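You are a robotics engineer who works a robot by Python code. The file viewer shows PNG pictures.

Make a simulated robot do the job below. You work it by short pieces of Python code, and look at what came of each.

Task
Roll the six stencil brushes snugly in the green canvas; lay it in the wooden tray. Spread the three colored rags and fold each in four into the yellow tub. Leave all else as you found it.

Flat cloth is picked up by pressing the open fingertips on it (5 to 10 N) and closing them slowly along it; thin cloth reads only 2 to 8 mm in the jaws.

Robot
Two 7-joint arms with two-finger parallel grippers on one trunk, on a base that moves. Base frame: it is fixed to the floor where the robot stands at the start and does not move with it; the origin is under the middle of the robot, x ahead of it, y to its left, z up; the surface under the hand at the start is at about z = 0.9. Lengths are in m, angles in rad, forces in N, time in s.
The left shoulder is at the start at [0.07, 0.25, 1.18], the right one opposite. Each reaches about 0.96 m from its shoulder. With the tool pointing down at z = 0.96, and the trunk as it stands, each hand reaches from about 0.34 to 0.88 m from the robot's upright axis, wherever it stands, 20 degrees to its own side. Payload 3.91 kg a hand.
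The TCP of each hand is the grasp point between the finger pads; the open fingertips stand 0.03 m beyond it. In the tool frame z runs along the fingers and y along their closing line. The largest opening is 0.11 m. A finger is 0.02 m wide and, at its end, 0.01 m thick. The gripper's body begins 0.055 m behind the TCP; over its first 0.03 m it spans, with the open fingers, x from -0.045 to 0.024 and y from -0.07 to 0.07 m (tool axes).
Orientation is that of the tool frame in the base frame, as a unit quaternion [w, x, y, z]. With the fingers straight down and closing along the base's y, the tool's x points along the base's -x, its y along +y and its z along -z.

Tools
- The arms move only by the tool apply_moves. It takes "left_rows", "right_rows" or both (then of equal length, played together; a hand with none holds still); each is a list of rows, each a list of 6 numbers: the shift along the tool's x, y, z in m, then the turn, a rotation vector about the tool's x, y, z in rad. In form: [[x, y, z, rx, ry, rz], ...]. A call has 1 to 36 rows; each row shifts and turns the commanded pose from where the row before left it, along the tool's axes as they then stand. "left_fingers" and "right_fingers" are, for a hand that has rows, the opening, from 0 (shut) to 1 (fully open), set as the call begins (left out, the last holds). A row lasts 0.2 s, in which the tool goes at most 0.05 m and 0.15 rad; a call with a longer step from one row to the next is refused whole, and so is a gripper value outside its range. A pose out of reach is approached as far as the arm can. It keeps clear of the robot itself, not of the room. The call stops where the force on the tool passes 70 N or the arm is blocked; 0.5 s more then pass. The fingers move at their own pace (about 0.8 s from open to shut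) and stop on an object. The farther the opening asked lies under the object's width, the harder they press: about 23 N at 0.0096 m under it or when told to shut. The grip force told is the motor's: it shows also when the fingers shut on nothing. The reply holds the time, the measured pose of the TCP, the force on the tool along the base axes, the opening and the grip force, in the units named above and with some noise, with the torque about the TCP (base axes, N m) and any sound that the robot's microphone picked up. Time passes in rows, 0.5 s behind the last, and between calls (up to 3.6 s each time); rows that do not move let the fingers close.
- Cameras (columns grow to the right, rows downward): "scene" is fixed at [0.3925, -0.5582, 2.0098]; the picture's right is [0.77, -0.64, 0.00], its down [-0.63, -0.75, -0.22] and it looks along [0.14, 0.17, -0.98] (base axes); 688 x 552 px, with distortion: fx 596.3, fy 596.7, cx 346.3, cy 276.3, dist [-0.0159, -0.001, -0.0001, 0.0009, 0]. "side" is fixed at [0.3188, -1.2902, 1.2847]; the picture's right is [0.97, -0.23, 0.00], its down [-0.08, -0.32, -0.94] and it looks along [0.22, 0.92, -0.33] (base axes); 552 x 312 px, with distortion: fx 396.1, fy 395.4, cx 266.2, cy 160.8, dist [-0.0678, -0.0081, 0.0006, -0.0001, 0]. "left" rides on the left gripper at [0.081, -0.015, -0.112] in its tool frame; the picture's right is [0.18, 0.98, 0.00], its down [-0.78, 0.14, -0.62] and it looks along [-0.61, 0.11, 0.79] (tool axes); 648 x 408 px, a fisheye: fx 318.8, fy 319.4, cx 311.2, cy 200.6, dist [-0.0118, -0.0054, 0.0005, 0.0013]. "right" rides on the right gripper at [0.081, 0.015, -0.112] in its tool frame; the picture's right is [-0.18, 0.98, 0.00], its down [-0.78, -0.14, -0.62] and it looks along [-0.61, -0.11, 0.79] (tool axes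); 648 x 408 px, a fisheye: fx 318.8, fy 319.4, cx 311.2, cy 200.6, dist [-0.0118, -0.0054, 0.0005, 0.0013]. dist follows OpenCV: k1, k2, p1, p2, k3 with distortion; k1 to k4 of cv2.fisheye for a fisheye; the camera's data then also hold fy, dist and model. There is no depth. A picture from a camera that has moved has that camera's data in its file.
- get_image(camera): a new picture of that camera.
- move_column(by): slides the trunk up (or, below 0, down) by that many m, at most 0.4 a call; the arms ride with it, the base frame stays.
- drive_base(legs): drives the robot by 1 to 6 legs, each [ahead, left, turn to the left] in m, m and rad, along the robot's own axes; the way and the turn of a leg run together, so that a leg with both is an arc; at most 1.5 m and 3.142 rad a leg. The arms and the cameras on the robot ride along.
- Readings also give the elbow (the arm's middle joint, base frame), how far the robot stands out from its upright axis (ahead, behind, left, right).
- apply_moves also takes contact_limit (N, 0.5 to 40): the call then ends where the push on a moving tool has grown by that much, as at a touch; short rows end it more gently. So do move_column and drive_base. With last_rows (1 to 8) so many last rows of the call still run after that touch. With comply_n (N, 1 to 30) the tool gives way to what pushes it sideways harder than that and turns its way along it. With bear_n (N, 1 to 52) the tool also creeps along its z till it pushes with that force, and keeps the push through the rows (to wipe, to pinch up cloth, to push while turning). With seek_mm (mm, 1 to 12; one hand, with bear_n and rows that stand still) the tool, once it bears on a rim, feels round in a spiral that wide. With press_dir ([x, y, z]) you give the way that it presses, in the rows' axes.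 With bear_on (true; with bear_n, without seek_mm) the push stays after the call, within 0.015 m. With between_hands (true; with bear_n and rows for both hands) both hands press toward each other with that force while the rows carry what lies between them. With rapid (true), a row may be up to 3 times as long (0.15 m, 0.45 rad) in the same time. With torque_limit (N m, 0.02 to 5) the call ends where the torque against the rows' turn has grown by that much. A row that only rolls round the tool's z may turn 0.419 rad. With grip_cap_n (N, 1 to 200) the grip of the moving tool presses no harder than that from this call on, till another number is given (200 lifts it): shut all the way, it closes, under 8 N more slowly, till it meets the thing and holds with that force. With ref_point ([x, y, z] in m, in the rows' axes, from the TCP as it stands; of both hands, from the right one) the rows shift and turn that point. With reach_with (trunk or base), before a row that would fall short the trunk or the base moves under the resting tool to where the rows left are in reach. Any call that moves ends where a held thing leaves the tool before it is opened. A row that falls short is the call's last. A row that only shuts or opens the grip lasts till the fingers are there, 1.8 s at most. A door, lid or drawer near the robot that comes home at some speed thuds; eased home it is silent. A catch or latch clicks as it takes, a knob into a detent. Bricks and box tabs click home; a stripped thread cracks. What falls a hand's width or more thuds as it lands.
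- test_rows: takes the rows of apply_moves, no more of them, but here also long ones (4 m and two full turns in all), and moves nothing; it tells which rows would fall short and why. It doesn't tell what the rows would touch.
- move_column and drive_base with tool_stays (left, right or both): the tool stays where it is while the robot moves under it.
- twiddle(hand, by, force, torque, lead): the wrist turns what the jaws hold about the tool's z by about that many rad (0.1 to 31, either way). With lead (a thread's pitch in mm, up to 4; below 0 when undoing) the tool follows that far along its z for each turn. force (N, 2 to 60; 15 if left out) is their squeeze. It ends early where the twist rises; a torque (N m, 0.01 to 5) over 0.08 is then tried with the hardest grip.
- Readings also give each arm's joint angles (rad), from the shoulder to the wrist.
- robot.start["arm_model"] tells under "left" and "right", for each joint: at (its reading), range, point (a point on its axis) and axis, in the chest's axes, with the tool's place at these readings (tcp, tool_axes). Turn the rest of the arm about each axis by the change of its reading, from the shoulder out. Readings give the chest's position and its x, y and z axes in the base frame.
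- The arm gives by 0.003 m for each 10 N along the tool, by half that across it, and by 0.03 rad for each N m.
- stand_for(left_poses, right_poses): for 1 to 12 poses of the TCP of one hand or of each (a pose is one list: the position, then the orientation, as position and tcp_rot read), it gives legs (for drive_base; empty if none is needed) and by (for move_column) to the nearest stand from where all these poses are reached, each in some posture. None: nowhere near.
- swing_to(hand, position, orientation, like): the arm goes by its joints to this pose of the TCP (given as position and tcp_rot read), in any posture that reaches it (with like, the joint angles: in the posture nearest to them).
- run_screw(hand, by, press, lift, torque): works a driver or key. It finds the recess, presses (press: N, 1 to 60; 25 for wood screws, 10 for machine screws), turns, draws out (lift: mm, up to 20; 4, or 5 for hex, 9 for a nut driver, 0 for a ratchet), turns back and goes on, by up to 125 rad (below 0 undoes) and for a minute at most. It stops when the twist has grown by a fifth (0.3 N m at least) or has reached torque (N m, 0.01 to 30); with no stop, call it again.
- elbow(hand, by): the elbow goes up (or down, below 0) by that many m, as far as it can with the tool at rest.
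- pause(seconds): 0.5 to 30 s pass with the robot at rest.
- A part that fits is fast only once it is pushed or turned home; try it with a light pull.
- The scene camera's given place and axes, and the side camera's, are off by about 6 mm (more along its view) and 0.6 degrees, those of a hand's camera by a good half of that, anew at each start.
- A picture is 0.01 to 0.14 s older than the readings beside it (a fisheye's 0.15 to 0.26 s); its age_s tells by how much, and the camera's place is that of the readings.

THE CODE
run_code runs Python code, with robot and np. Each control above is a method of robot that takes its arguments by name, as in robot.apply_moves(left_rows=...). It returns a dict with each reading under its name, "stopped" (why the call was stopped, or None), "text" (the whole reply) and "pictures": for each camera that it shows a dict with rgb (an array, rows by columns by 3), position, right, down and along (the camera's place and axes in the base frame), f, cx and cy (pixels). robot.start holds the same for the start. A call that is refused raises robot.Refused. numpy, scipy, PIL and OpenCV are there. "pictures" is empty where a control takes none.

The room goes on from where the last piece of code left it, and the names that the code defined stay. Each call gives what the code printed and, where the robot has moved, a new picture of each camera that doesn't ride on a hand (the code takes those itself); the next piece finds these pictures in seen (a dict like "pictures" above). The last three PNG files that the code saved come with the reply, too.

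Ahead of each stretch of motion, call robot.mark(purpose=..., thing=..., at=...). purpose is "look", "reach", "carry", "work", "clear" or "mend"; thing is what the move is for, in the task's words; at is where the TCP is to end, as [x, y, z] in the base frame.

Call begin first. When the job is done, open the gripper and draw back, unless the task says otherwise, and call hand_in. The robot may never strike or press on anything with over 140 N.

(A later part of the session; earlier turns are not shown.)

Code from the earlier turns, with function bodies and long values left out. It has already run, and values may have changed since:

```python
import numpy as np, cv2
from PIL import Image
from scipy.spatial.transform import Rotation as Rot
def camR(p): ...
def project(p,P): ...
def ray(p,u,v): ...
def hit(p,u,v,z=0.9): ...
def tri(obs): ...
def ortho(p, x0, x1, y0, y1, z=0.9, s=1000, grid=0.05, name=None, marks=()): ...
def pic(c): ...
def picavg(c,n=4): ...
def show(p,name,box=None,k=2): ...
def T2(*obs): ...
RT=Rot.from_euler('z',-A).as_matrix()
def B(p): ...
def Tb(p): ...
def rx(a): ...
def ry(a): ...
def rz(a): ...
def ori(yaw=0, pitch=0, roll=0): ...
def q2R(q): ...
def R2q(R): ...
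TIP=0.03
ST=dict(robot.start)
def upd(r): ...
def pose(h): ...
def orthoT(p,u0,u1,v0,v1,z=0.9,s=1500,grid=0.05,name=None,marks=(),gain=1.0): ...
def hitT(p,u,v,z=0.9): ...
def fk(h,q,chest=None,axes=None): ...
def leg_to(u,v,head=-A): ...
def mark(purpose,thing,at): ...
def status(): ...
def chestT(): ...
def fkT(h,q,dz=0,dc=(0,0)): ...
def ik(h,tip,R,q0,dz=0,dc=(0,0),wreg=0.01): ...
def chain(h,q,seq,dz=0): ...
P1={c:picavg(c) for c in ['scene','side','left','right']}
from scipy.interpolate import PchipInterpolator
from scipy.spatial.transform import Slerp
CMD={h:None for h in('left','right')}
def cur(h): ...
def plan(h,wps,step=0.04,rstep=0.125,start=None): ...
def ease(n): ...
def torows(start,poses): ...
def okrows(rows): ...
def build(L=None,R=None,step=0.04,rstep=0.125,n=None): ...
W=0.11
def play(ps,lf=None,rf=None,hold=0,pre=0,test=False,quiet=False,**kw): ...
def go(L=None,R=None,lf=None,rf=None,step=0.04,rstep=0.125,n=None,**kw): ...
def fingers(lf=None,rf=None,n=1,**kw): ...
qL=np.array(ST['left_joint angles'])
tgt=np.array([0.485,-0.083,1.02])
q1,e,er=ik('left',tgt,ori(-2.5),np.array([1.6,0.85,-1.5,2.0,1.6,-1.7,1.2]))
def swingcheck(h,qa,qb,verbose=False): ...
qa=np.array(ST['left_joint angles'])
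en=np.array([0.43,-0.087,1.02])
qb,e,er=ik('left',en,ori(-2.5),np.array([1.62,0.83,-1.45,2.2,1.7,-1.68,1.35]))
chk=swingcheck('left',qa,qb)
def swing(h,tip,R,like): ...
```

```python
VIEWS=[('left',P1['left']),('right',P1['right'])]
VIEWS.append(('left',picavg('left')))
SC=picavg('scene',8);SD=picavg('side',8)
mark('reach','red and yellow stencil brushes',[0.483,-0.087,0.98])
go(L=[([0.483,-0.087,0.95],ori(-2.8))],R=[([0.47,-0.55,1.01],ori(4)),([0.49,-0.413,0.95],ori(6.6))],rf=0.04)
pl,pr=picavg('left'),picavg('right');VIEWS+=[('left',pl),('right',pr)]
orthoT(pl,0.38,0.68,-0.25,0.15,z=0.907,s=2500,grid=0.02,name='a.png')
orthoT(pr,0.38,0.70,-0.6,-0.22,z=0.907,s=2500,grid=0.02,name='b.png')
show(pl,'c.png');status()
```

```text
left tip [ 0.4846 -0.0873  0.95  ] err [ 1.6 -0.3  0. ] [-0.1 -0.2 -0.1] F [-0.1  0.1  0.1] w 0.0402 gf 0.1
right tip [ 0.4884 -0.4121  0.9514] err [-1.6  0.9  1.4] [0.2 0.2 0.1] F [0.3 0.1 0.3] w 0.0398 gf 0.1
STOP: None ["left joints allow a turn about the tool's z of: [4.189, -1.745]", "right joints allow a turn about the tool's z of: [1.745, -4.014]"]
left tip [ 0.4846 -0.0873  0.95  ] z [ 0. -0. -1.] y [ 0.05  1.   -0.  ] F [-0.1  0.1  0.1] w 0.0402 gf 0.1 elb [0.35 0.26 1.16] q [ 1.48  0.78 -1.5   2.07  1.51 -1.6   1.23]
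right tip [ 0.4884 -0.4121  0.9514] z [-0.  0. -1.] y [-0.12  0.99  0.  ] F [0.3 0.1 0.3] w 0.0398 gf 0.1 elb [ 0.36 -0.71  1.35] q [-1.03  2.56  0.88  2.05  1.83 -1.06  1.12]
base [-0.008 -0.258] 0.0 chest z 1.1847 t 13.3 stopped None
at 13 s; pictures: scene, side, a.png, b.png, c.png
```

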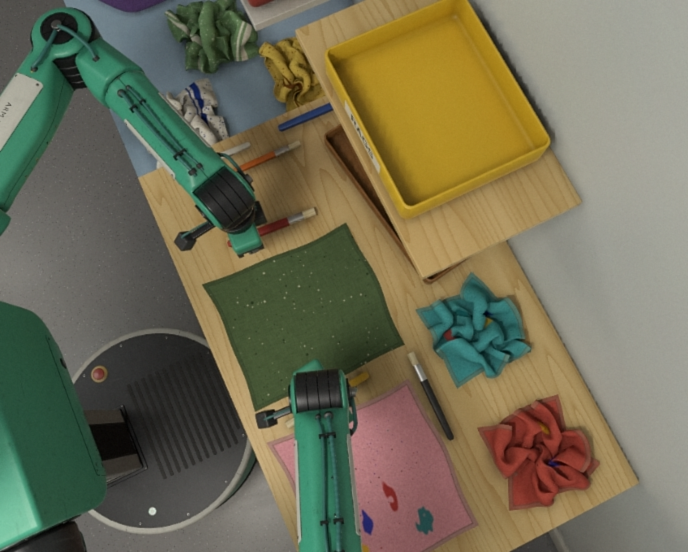

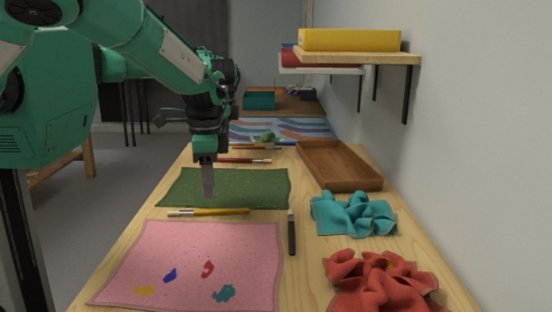

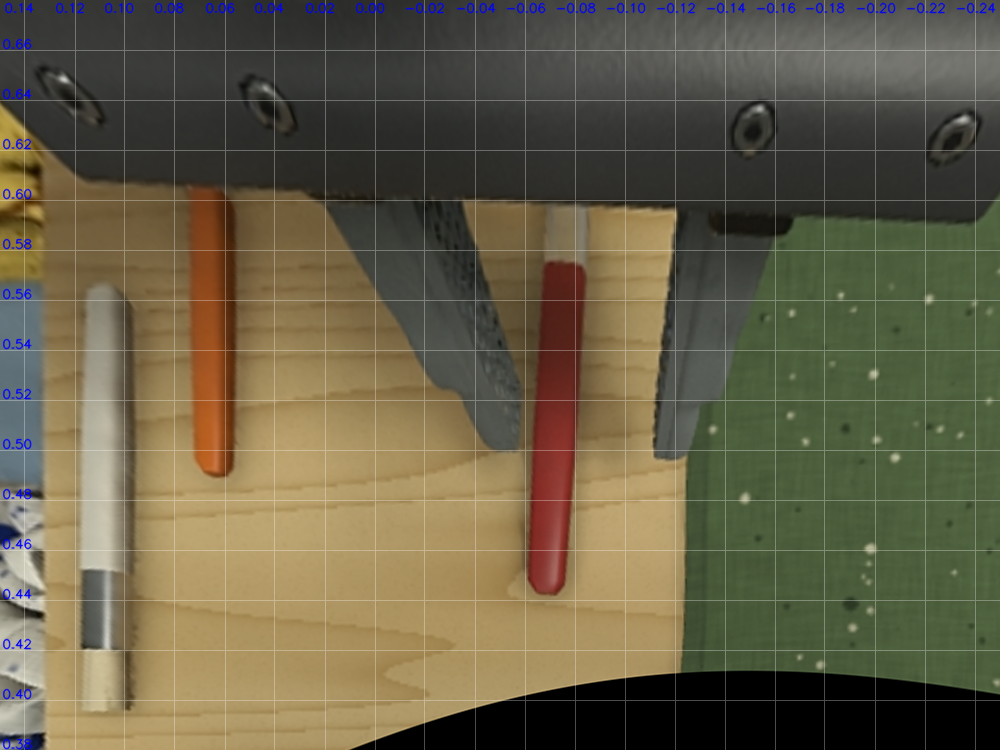

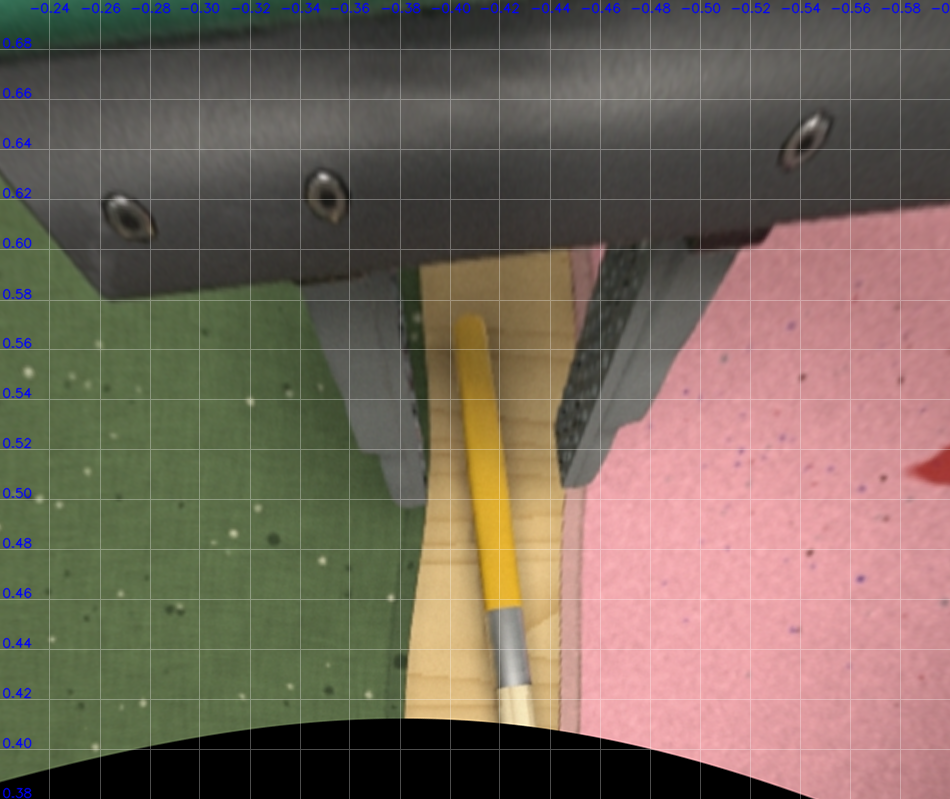

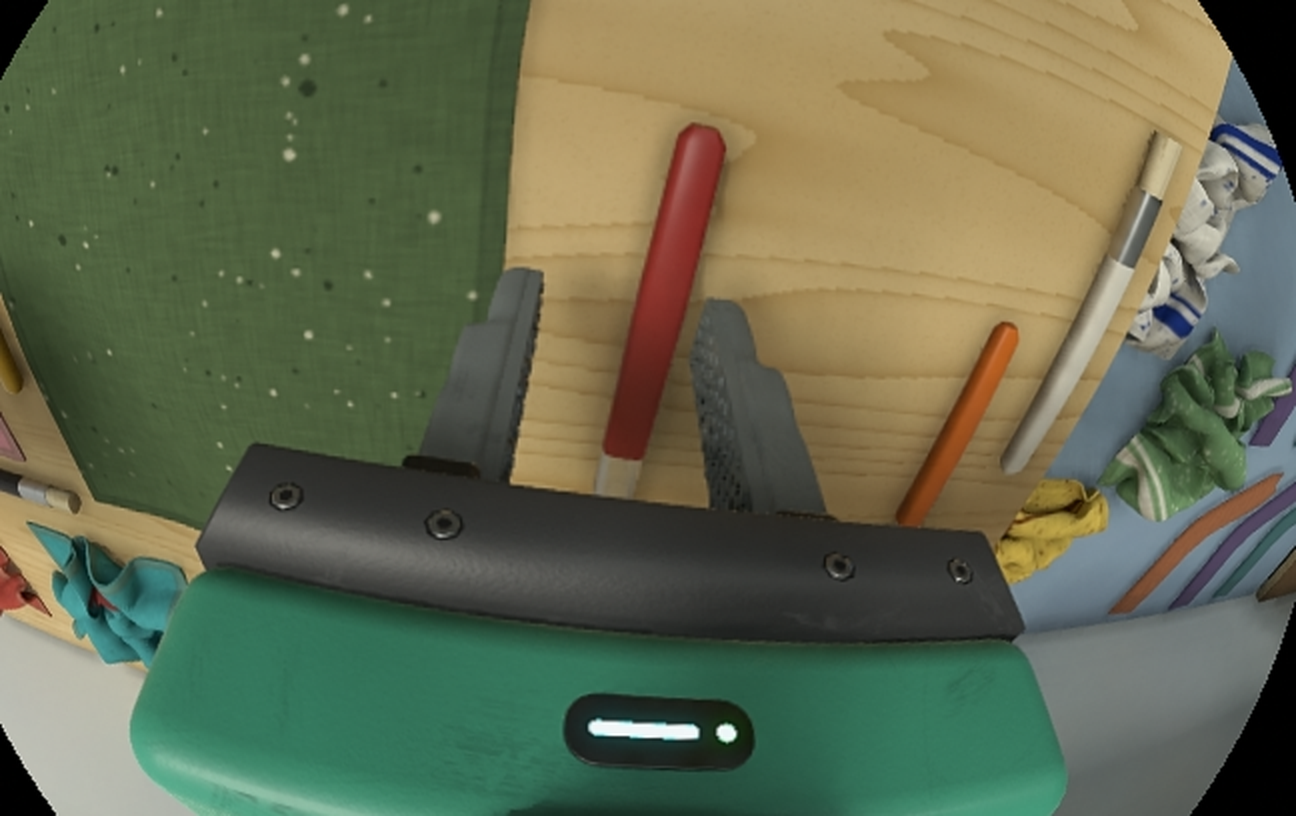

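```python
S2=picavg('scene',6);D2=picavg('side',6)
def pair(a,b,box,k,name):
    ims=[Image.fromarray(x['rgb']).crop(box) for x in(a,b)]
    ims=[i.resize((int(i.width*k),int(i.height*k)),Image.LANCZOS) for i in ims]
    o=Image.new('RGB',(ims[0].width,ims[0].height*2));o.paste(ims[0],(0,0));o.paste(ims[1],(0,ims[0].height));o.save(name)
pair(SC,S2,(150,120,400,290),3.5,'a.png');pair(SD,D2,(160,120,340,190),6,'b.png')
qR=np.array(ST['right_joint angles'])
for en in([0.49,-0.413,1.0],[0.47,-0.27,1.0],[0.6,-0.5,1.0]):
  qb,e,er=ik('right',np.array(en),ori(6.6),np.array([1.5,0.6,-1.5,2.05,1.5,-1.6,1.1]));print(qb.round(2))
  for t in np.linspace(0,1,7):
    p,R,pts=fkT('right',qR+(qb-qR)*t);print(round(t,2),p.round(2),R[:,2].round(2),pts[3].round(2))
print(robot.test_rows(right_rows=[[0,0.17,0,0,0,0]])['text'])
```

```text
[ 1.55  0.75 -1.45  2.03  1.61 -1.67  1.17]
0.0 [ 0.49 -0.41  0.95] [ 0.  0. -1.] [ 0.36 -0.71  1.35]
0.17 [ 0.51 -0.62  1.03] [ 0.12 -0.14 -0.98] [ 0.22 -0.81  1.39]
0.33 [ 0.46 -0.74  1.03] [ 0.12 -0.07 -0.99] [ 0.11 -0.87  1.33]
0.5 [ 0.44 -0.73  0.98] [ 0.1   0.14 -0.99] [ 0.07 -0.9   1.22]
0.67 [ 0.46 -0.63  0.94] [ 0.03  0.32 -0.95] [ 0.14 -0.89  1.12]
0.83 [ 0.48 -0.5   0.96] [-0.06  0.28 -0.96] [ 0.26 -0.84  1.1 ]
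1.0 [ 0.49 -0.41  1.  ] [ 0. -0. -1.] [ 0.37 -0.76  1.18]
[ 1.56  0.39 -1.47  1.92  1.6  -1.66  1.42]
0.0 [ 0.49 -0.41  0.95] [ 0.  0. -1.] [ 0.36 -0.71  1.35]
0.17 [ 0.51 -0.63  1.02] [ 0.12 -0.1  -0.99] [ 0.21 -0.82  1.38]
0.33 [ 0.46 -0.74  1.01] [ 0.13  0.04 -0.99] [ 0.1  -0.89  1.29]
0.5 [ 0.46 -0.69  0.94] [ 0.1   0.3  -0.95] [ 0.09 -0.9   1.15]
0.67 [ 0.49 -0.54  0.92] [-0.02  0.48 -0.88] [ 0.19 -0.86  1.05]
0.83 [ 0.49 -0.37  0.96] [-0.14  0.38 -0.92] [ 0.34 -0.76  1.07]
1.0 [ 0.47 -0.27  1.  ] [ 0. -0. -1.] [ 0.44 -0.64  1.19]
[ 1.55  0.79 -1.46  1.69  1.57 -1.67  0.78]
0.0 [ 0.49 -0.41  0.95] [ 0.  0. -1.] [ 0.36 -0.71  1.35]
0.17 [ 0.53 -0.63  1.04] [ 0.14 -0.15 -0.98] [ 0.22 -0.81  1.39]
0.33 [ 0.49 -0.78  1.05] [ 0.16 -0.11 -0.98] [ 0.11 -0.87  1.34]
0.5 [ 0.46 -0.81  0.99] [ 0.13  0.08 -0.99] [ 0.07 -0.9   1.23]
0.67 [ 0.5  -0.73  0.93] [ 0.07  0.26 -0.96] [ 0.13 -0.89  1.13]
0.83 [ 0.56 -0.6   0.94] [-0.02  0.26 -0.97] [ 0.25 -0.85  1.11]
1.0 [ 0.6 -0.5  1. ] [ 0. -0. -1.] [ 0.35 -0.78  1.18]
right hand would fall short: row 1 (row 1: joint 1, 2 at its end (1 is at the shoulder); short by 0.142 m and 0.0 rad; another posture of the arm reaches the last pose; with reach_with the robot looks for a place from which the rows are in reach)
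at 13 s; pictures: scene, side, a.png, b.png
```

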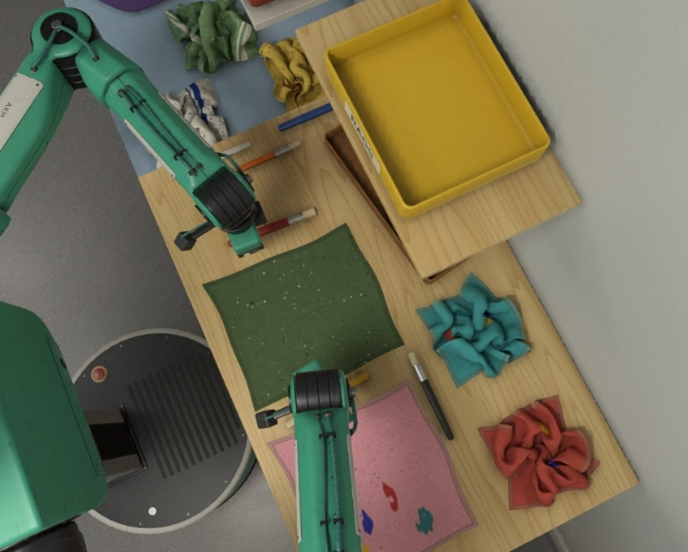

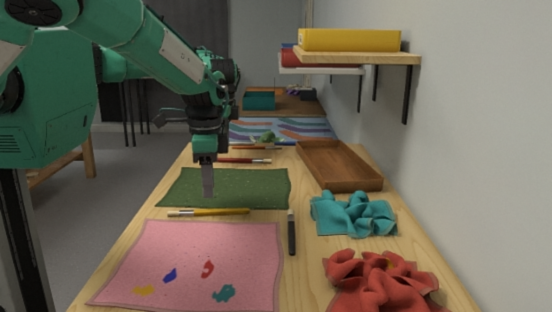

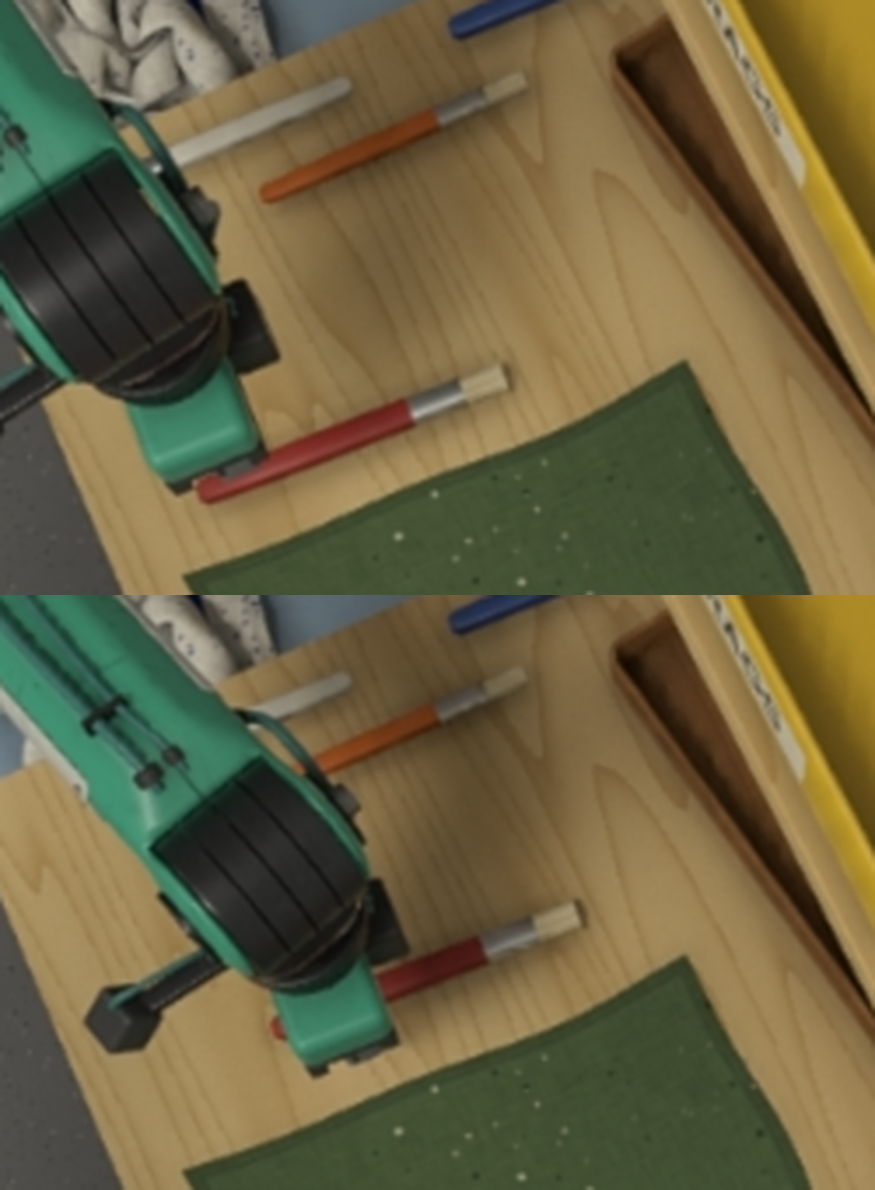

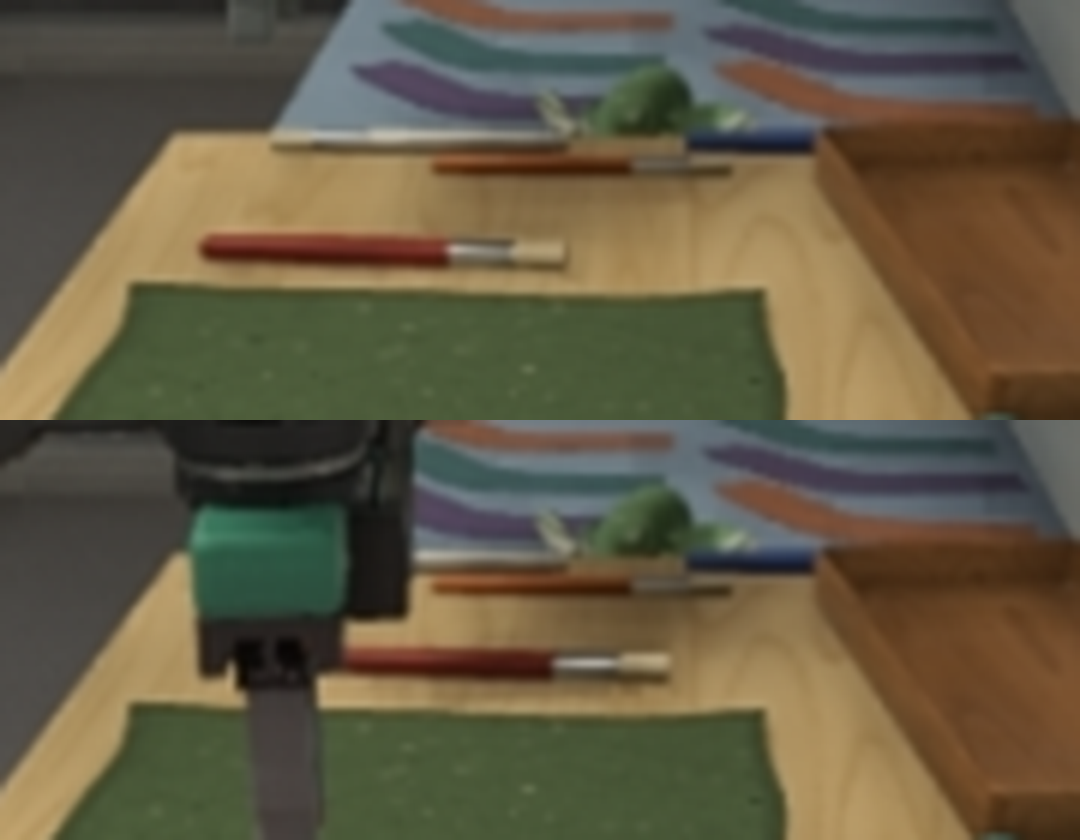

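```python
def toolpts(h,P):
    tip,R=pose(h);return np.array([B(tip+R@(np.array(x)-[0,0,TIP])) for x in P])
def overlay(p,pts,name,box,k=6):
    im=np.array(Image.fromarray(p['rgb']).crop(box).resize((int((box[2]-box[0])*k),int((box[3]-box[1])*k)),Image.LANCZOS))
    for uv in project(p,pts):
        cv2.drawMarker(im,(int((uv[0]+.5-box[0])*k),int((uv[1]+.5-box[1])*k)),(255,0,255),cv2.MARKER_CROSS,9,1)
    Image.fromarray(im).save(name)
w=0.0201
PP=[[x,s*(w+t),z] for x in(.01,-.01) for s in(1,-1) for t in(0,0.01) for z in(0.03,)]+[[.01,s*w,0] for s in(1,-1)]
overlay(pl,toolpts('left',PP),'a.png',(200,100,420,260))
overlay(pr,toolpts('right',PP),'b.png',(200,100,420,260))
```

```text
at 13 s; pictures: a.png, b.png
```

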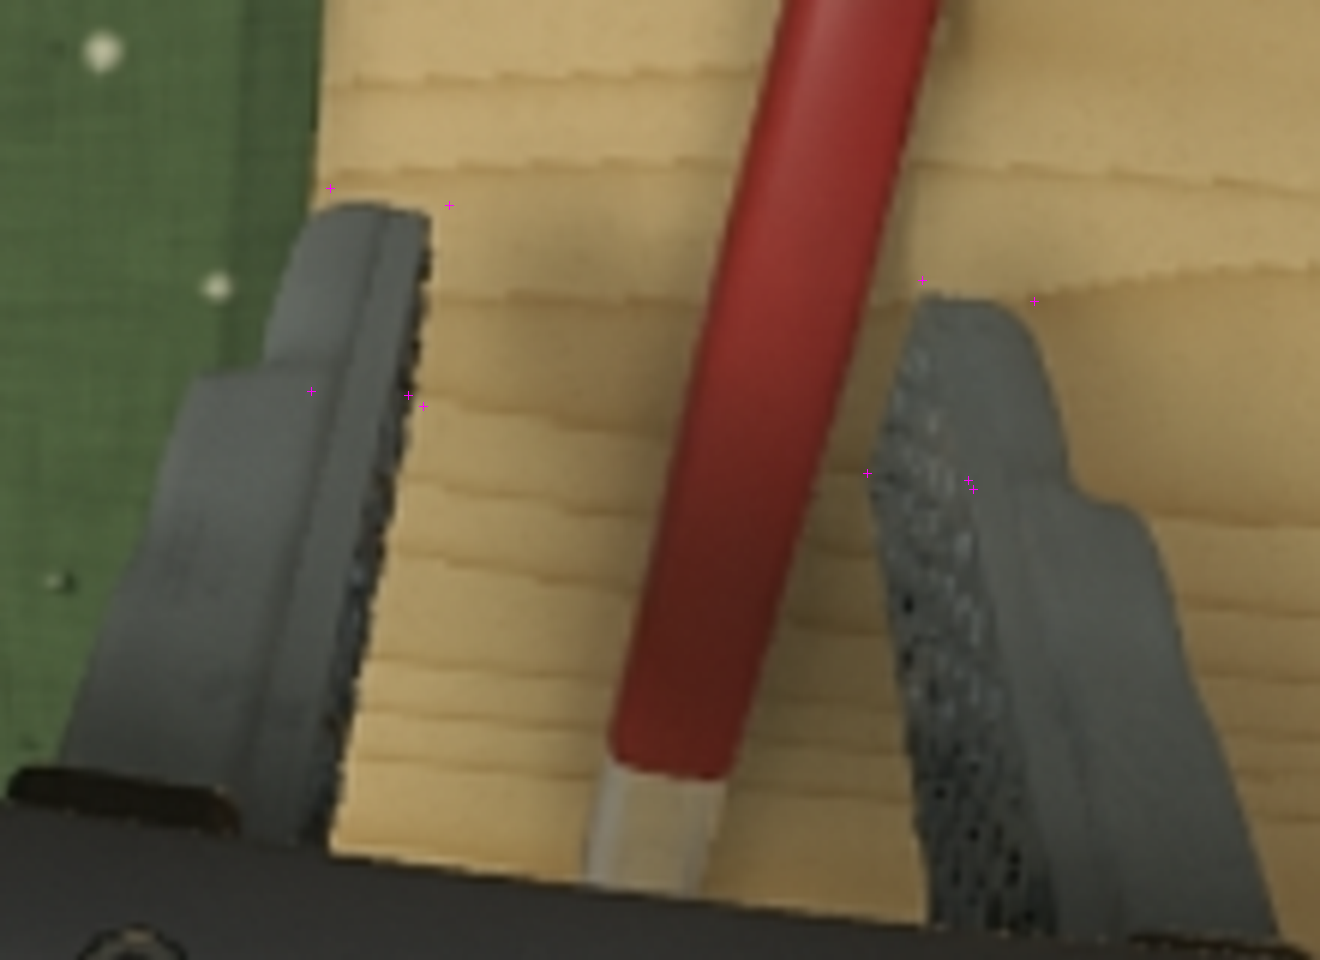

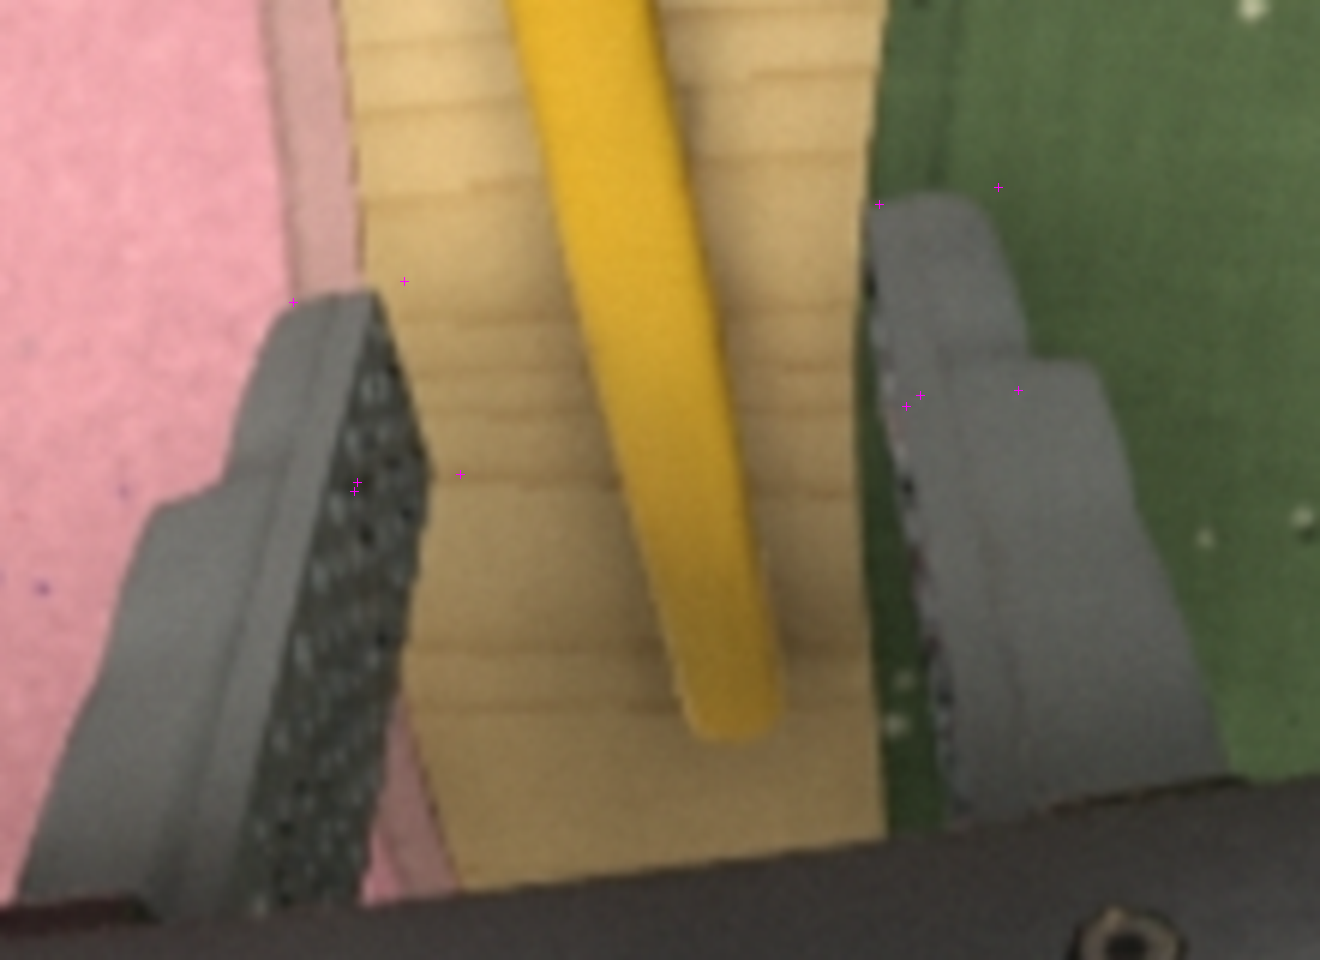

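```python
OFF={'left':(-1.2,1.5),'right':(-3.3,0.3)}
def hp(h,n=3):
    p=picavg(h,n);p['cx']+=OFF[h][0];p['cy']+=OFF[h][1];return p
_play=play
def play(ps,lf=None,rf=None,hold=0,pre=0,test=False,quiet=False,**kw):
    a={}
    for h in ps: a[h+'_rows']=[[0.]*6]*pre+torows(cur(h),ps[h])+[[0.]*6]*hold
    if test:
        r=robot.test_rows(**a);print(r['text']);return r
    if lf is not None: a['left_fingers']=float(np.clip(lf/W,0,1))
    if rf is not None: a['right_fingers']=float(np.clip(rf/W,0,1))
    r=upd(robot.apply_moves(**a,**kw))
    for h in ps:
        CMD[h]=ps[h][-1];m=pose(h)
        e=m[0]-CMD[h][0];er=Rot.from_matrix(m[1]@CMD[h][1].T).as_rotvec()
        if not quiet: print(h,'tip',m[0].round(4),'err',(e*1000).round(1),np.degrees(er).round(1),'F',Tb(ST[h+'_wrist_force']).round(1),'w',ST[h+'_grip_width'],'gf',ST[h+'_gripper_force'])
        CMD[h]=None
    extra=[l for l in r['text'].split('\n') if 'joints allow' not in l and not any(l.startswith(k) for k in('time','left_','right_','trunk','robot x','stands','chest'))]
    if r['stopped'] or extra: print('STOP:',r['stopped'],extra)
    return r
CMD['left']=CMD['right']=None
mark('reach','red and yellow stencil brushes',[0.534,-0.073,0.932])
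go(L=[([0.52,-0.075,0.94],ori(-3)),([0.534,-0.0735,0.91],ori(-3))],R=[([0.488,-0.4155,0.935],ori(6.3)),([0.488,-0.4158,0.91],ori(6.3))],lf=0.036,rf=0.027,step=0.02)
pl,pr=hp('left'),hp('right')
show(pl,'a.png',k=1.5);show(pr,'b.png',k=1.5)
```

```text
left tip [ 0.5336 -0.0737  0.9096] err [-0.4 -0.2 -0.4] [-0.2  0.1 -0.2] F [-0.2 -0.1  0.2] w 0.0362 gf 0.0
right tip [ 0.4888 -0.4162  0.9096] err [ 0.8 -0.4 -0.4] [ 0.  -0.2 -0.1] F [ 0.2 -0.   0.4] w 0.0269 gf 0.1
at 15 s; pictures: scene, side, a.png, b.png
```

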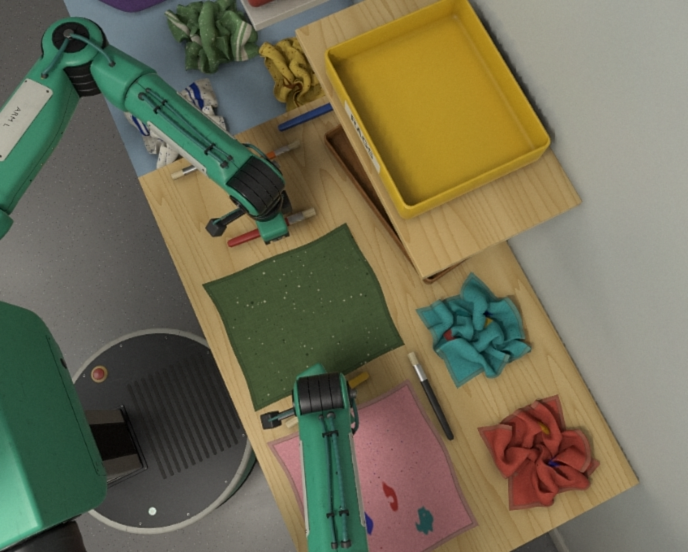

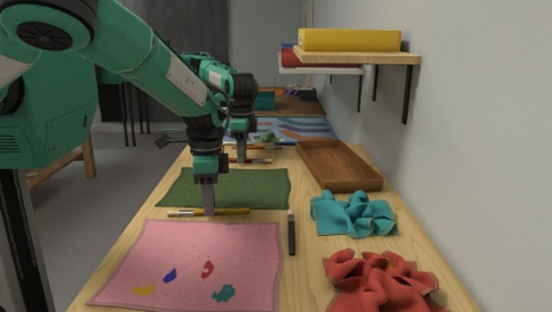

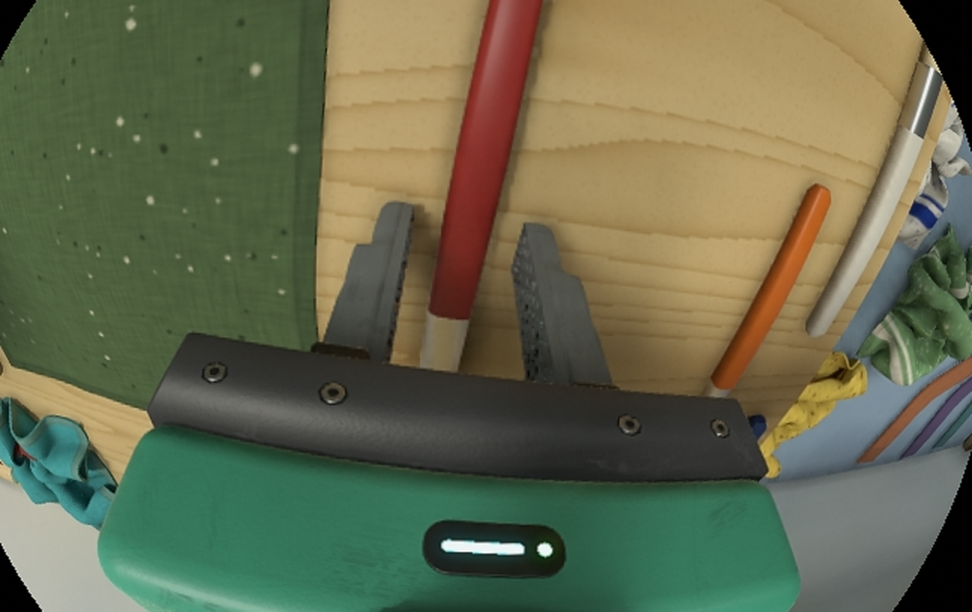

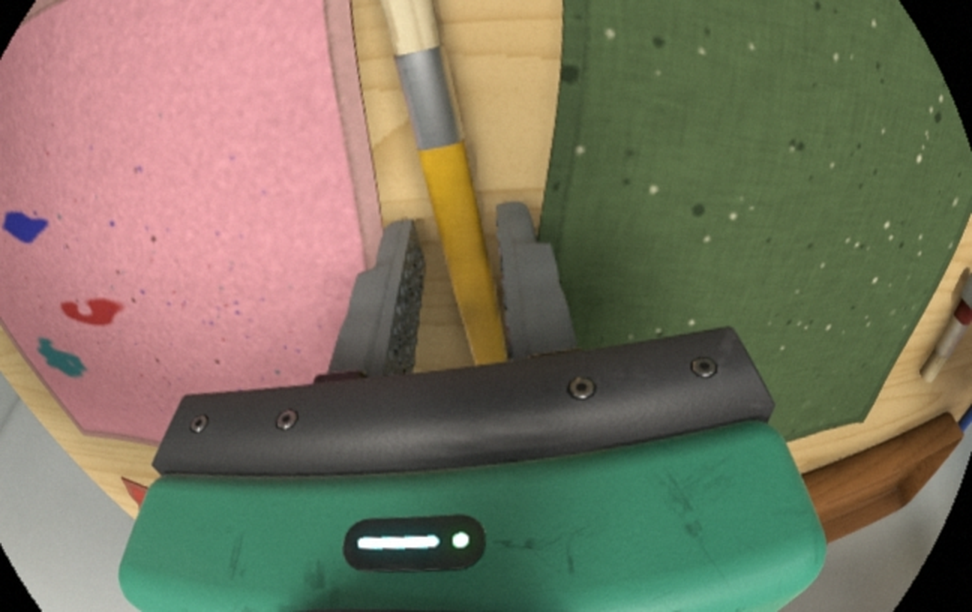

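```python
def touch(h,d=0.02,lim=3,stepm=0.0015,dirn=(0,0,-1),**kw):
    p,R=cur(h);n=int(np.ceil(d/stepm));dirn=np.array(dirn,float)
    return play({h:[(p+dirn*d*(i+1)/n,R) for i in range(n)]},contact_limit=lim,**kw)
r=touch('left',0.018);zl=pose('left')[0][2]
r=touch('right',0.018);zr=pose('right')[0][2]
print(r['text'])
```

```text
left tip [ 0.5336 -0.074   0.9029] err [ 0.1 -0.3 11.3] [0. 0. 0.] F [0.1 0.  0.3] w 0.0362 gf 0.1
STOP: stopped in row 6 (left hand): the force on the tool changed by as much as was asked; the commanded pose now lies on the row's line, as far along as the tool got ["stopped in row 6 (left hand): the force on the tool changed by as much as was asked; the commanded pose now lies on the row's line, as far along as the tool got"]
right tip [ 0.488  -0.4167  0.8998] err [-0.7 -0.5  8.3] [-0.1 -0.  -0. ] F [0.1 0.  0.1] w 0.0269 gf 0.1
STOP: stopped in row 9 (right hand): the force on the tool changed by as much as was asked; the commanded pose now lies on the row's line, as far along as the tool got ["stopped in row 9 (right hand): the force on the tool changed by as much as was asked; the commanded pose now lies on the row's line, as far along as the tool got"]
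time: 18.9
left_position: [0.4982, -0.2051, 0.9329]
left_tcp_rot: [-0.001, 0.154, 0.988, -0.002]
left_wrist_force: [0.2, -0.1, 0.3]
left_ft_torque: [0.01, 0.03, 0.0]
left_grip_width: 0.0362
left_gripper_force: 0.0
left_joint angles: [1.417, 0.757, -1.534, 1.901, 1.443, -1.538, 1.084]
left_elbow: [0.4091, 0.1569, 1.1391]
right_position: [0.3681, -0.5256, 0.9298]
right_tcp_rot: [0.001, 0.072, 0.997, 0.0]
right_wrist_force: [0.1, 0.0, 0.1]
right_ft_torque: [0.01, 0.01, 0.0]
right_grip_width: 0.0269
right_gripper_force: 0.1
right_joint angles: [-1.136, 2.56, 0.857, 2.039, 1.712, -1.005, 1.182]
right_elbow: [0.1849, -0.7849, 1.3169]
right joints allow a turn about the tool's z of: [1.745, -4.189]
trunk travel left (down, up): [-0.62, 0.32]
robot x, y, heading: [-0.0729, -0.2478, -0.253]
stands out: [0.6, 0.29, 0.58, 0.54]
chest position: [-0.0716, -0.2472, 1.1842]
chest axes: [[0.9689, -0.2473, -0.004], [0.2473, 0.9689, -0.0002], [0.0039, -0.0008, 1.0]]
stopped in row 9 (right hand): the force on the tool changed by as much as was asked; the commanded pose now lies on the row's line, as far along as the tool got
at 19 s; pictures: scene, side
```

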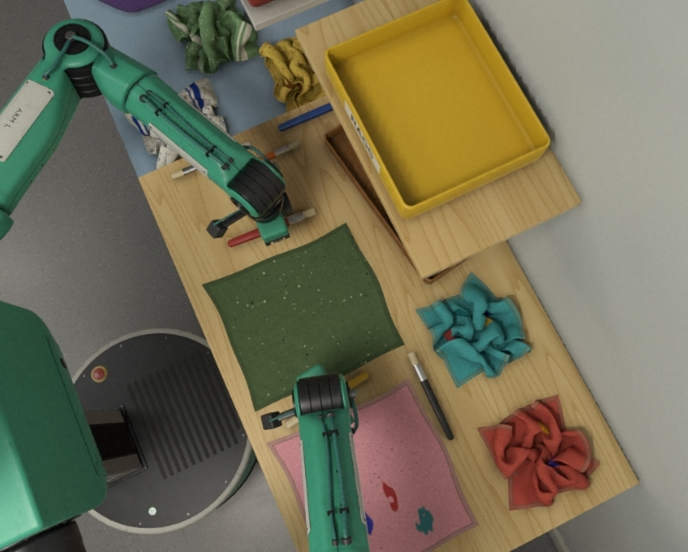

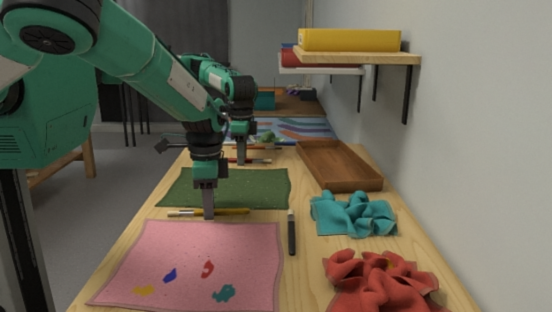

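```python
ZT={'left':0.9025,'right':0.8995}
mark('reach','red and yellow stencil brushes',[0.534,-0.074,0.935])
pL,RL=cur('left');pR,RR=cur('right')
play({'left':[(pL+[0,0,.002],RL)]*3,'right':[(pR+[0,0,.002],RR)]*3},lf=0,rf=0)
if min(ST['left_grip_width'],ST['right_grip_width'])>0.008:
    mark('carry','red stencil brush',[0.478,-0.255,0.938])
    go(L=[([0.532,-0.085,0.945],ori(-8)),([0.49,-0.22,0.95],ori(-75)),([0.478,-0.255,0.925],ori(-90))],R=[([0.487,-0.42,0.96],ori(6.3)),([0.46,-0.66,1.07],ori(15))])
    status()
    pl=hp('left');show(pl,'a.png',k=1.5)
    orthoT(pl,0.33,0.70,-0.45,-0.1,z=0.904,s=2500,grid=0.02,name='b.png')
    qR=np.array(ST['right_joint angles'])
    for en,yaw in(([0.48,-0.45,1.03],45),([0.48,-0.45,1.0],45),([0.48,-0.52,1.03],45)):
      qb,e,er=ik('right',np.array(en),ori(yaw),np.array([1.35,0.8,-1.4,2.05,1.5,-1.6,0.5]));print(qb.round(2))
      for t in np.linspace(0,1,7):
        p,R,pts=fkT('right',qR+(qb-qR)*t);print(round(t,2),p.round(2),R[:,2].round(2),pts[3].round(2))
```

```text
left tip [ 0.5338 -0.0734  0.905 ] err [0.1 0.5 0.1] [ 0.1  0.1 -0. ] F [-0.2 -0.1  0.2] w 0.016 gf 22.9
right tip [ 0.4888 -0.4161  0.9017] err [ 0.8  0.6 -0.1] [0. 0. 0.] F [0.  0.2 0.2] w 0.0144 gf 22.8
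left tip [ 0.4774 -0.2555  0.9254] err [-0.6 -0.5  0.4] [ 0.1 -0.2  0.1] F [ 0.2 -0.   0. ] w 0.016 gf 22.9
right tip [ 0.4592 -0.6601  1.0693] err [-0.8 -0.1 -0.7] [0.  0.  0.1] F [-0.2  0.3  0. ] w 0.0144 gf 23.2
left tip [ 0.4774 -0.2555  0.9254] z [ 0.  0. -1.] y [1. 0. 0.] F [ 0.2 -0.   0. ] w 0.016 gf 22.9 elb [0.44 0.11 1.15] q [ 1.47  0.36 -1.55  1.89  1.47 -1.58 -0.04]
right tip [ 0.4592 -0.6601  1.0693] z [ 0.  0. -1.] y [-0.26  0.97  0.  ] F [-0.2  0.3  0. ] w 0.0144 gf 23.2 elb [ 0.16 -0.88  1.29] q [-0.68  1.9   0.83  2.04  1.85 -1.57  0.44]
base [-0.009 -0.258] 0.0 chest z 1.1835 t 23.5 stopped None
[ 1.52  0.83 -1.32  2.07  1.64 -1.77  0.46]
0.0 [ 0.46 -0.66  1.07] [ 0. -0. -1.] [ 0.16 -0.88  1.29]
0.17 [ 0.43 -0.71  1.06] [ 0.02  0.06 -1.  ] [ 0.1  -0.9   1.24]
0.33 [ 0.42 -0.71  1.02] [ 0.01  0.18 -0.98] [ 0.08 -0.91  1.17]
0.5 [ 0.43 -0.66  0.99] [-0.01  0.29 -0.96] [ 0.11 -0.9   1.11]
0.67 [ 0.45 -0.58  0.99] [-0.05  0.32 -0.95] [ 0.19 -0.87  1.08]
0.83 [ 0.47 -0.5   1.  ] [-0.07  0.22 -0.97] [ 0.27 -0.83  1.1 ]
1.0 [ 0.48 -0.45  1.03] [ 0. -0. -1.] [ 0.35 -0.79  1.17]
[ 1.47  0.83 -1.35  2.08  1.58 -1.73  0.45]
0.0 [ 0.46 -0.66  1.07] [ 0. -0. -1.] [ 0.16 -0.88  1.29]
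0.17 [ 0.43 -0.71  1.05] [ 0.01  0.06 -1.  ] [ 0.1  -0.9   1.24]
0.33 [ 0.42 -0.71  1.01] [ 0.01  0.17 -0.99] [ 0.08 -0.91  1.18]
0.5 [ 0.43 -0.66  0.98] [-0.01  0.28 -0.96] [ 0.11 -0.9   1.11]
0.67 [ 0.45 -0.59  0.97] [-0.05  0.3  -0.95] [ 0.18 -0.87  1.08]
0.83 [ 0.47 -0.5   0.98] [-0.07  0.21 -0.97] [ 0.27 -0.84  1.09]
1.0 [ 0.48 -0.45  1.  ] [ 0. -0. -1.] [ 0.34 -0.79  1.16]
[ 1.5   1.   -1.3   2.08  1.64 -1.78  0.3 ]
0.0 [ 0.46 -0.66  1.07] [ 0. -0. -1.] [ 0.16 -0.88  1.29]
0.17 [ 0.43 -0.71  1.06] [ 0.02  0.04 -1.  ] [ 0.1  -0.9   1.25]
0.33 [ 0.41 -0.72  1.03] [ 0.01  0.13 -0.99] [ 0.08 -0.91  1.2 ]
0.5 [ 0.42 -0.69  1.01] [-0.    0.22 -0.98] [ 0.1  -0.9   1.14]
0.67 [ 0.44 -0.63  1.  ] [-0.03  0.25 -0.97] [ 0.16 -0.89  1.11]
0.83 [ 0.46 -0.57  1.01] [-0.04  0.18 -0.98] [ 0.23 -0.86  1.12]
1.0 [ 0.48 -0.52  1.03] [ 0. -0. -1.] [ 0.29 -0.83  1.17]
at 24 s; pictures: scene, side, a.png, b.png
```

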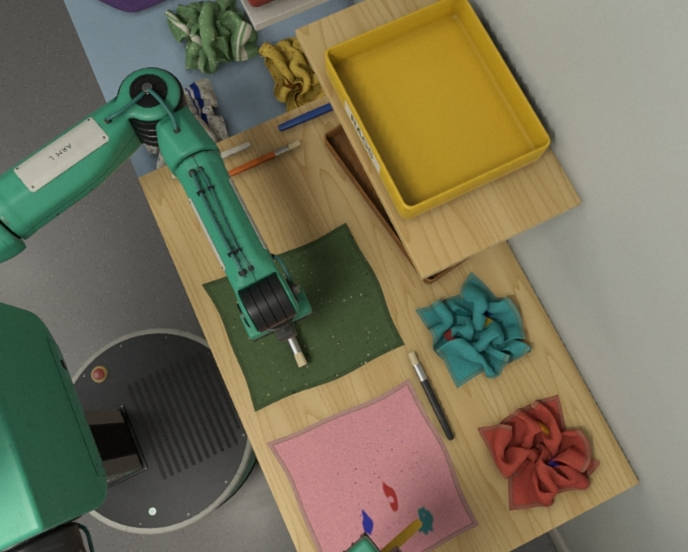

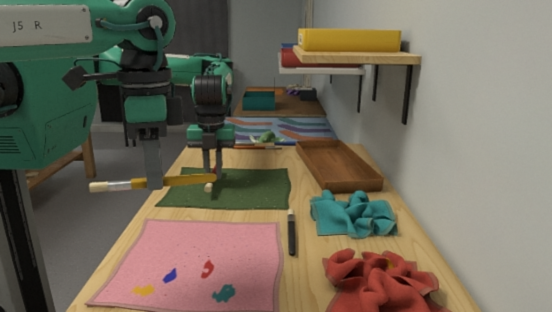

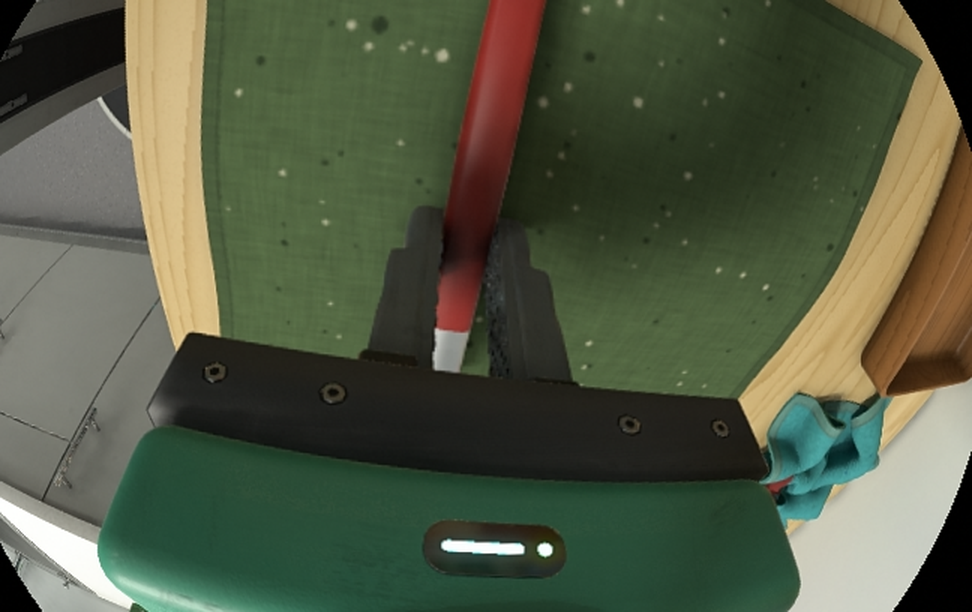

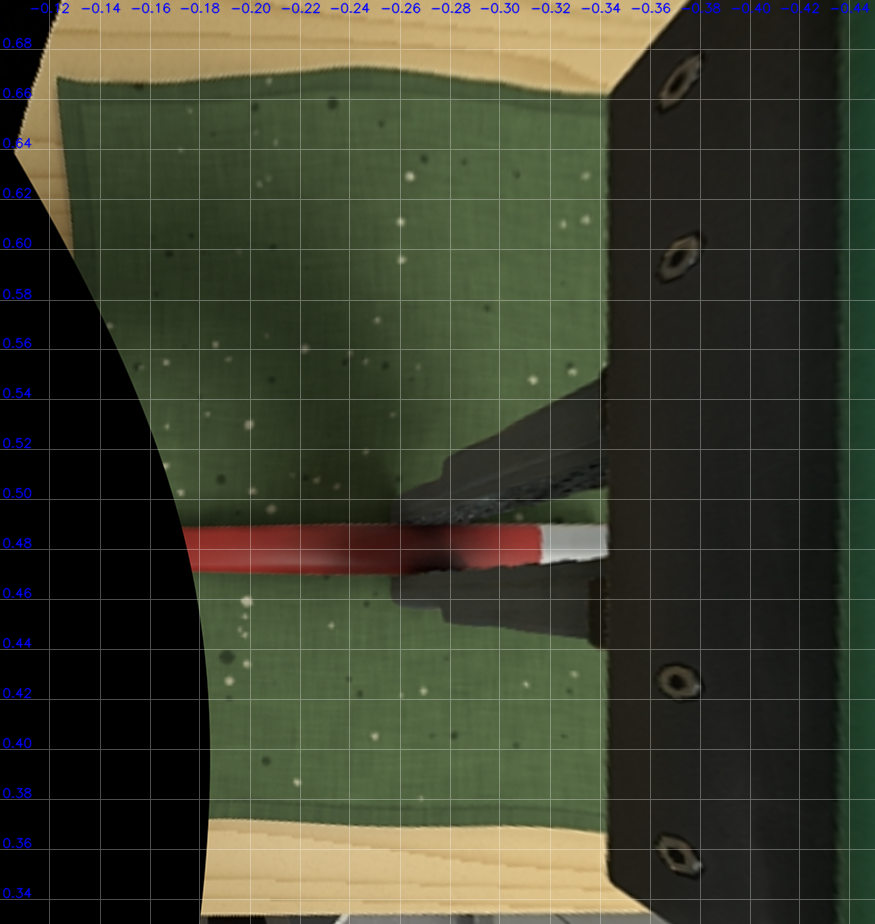

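```python
go(L=[([0.478,-0.255,0.9075],ori(-90))],step=0.012)
mark('clear','red stencil brush',[0.478,-0.25,0.97])
fingers(lf=0.028)
mark('reach','blue stencil brush',[0.66,0.108,0.97])
go(L=[([0.478,-0.25,0.945],ori(-90)),([0.56,0.03,0.965],ori(-20,-8)),([0.675,0.108,0.94],ori(0,-18))],lf=0.031)
status()
mark('carry','yellow stencil brush',[0.48,-0.45,1.06])
qb,e,er=ik('right',np.array([0.48,-0.45,1.03]),ori(45),np.array([1.45,0.8,-1.4,2.05,1.5,-1.6,0.5]))
swing('right',[0.48,-0.45,1.03],ori(45),qb);status()
pl,pr=hp('left'),hp('right')
orthoT(pl,0.55,0.85,-0.05,0.2,z=0.911,s=2500,grid=0.02,name='a.png')
orthoT(pr,0.33,0.72,-0.6,-0.1,z=0.910,s=2000,grid=0.02,name='b.png')
```

```text
left tip [ 0.4783 -0.2549  0.9076] err [0.3 0.1 0.1] [-0.3  0.1  0.1] F [ 0.1 -0.2 -0.1] w 0.016 gf 22.9
left tip [ 0.4781 -0.2554  0.9065] err [-0.2 -0.5 -1.1] [ 0.2  0.  -0. ] F [-0.2 -0.1  0.2] w 0.028 gf 0.0
left tip [0.6764 0.1081 0.9409] err [1.4 0.1 0.9] [-0.2 -0.2 -0.3] F [-0.1 -0.3  0.3] w 0.031 gf 0.0
left tip [0.6764 0.1081 0.9409] z [ 0.31 -0.   -0.95] y [ 0.01  1.   -0.  ] F [-0.1 -0.3  0.3] w 0.031 gf 0.0 elb [0.29 0.31 1.15] q [ 1.44  0.98 -1.46  1.62  1.3  -1.31  0.66]
right tip [ 0.459  -0.6594  1.07  ] z [ 0. -0. -1.] y [-0.26  0.97 -0.  ] F [ 0.1  0.1 -0.2] w 0.0144 gf 23.4 elb [ 0.16 -0.88  1.28] q [-0.69  1.89  0.86  2.04  1.85 -1.58  0.44]
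base [-0.009 -0.258] 0.0 chest z 1.1831 t 28.7 stopped None
Traceback (most recent call last):
  File "code16", line 10, in <module>
    swing('right',[0.48,-0.45,1.03],ori(45),qb);status()
    ~~~~~^^^^^^^^^^^^^^^^^^^^^^^^^^^^^^^^^^^^^^
  File "code9", line 9, in swing
    r=upd(robot.swing_to(hand=h,position=[float(x) for x in B(np.array(tip)-R[:,2]*TIP)],orientation=[float(x) for x in R2q(RT@R)],like=[float(x) for x in like]))
          ~~~~~~~~~~~~~~^^^^^^^^^^^^^^^^^^^^^^^^^^^^^^^^^^^^^^^^^^^^^^^^^^^^^^^^^^^^^^^^^^^^^^^^^^^^^^^^^^^^^^^^^^^^^^^^^^^^^^^^^^^^^^^^^^^^^^^^^^^^^^^^^^^^^^^^^
Refused: it found no way there; nothing moved
at 29 s; pictures: scene, side
```

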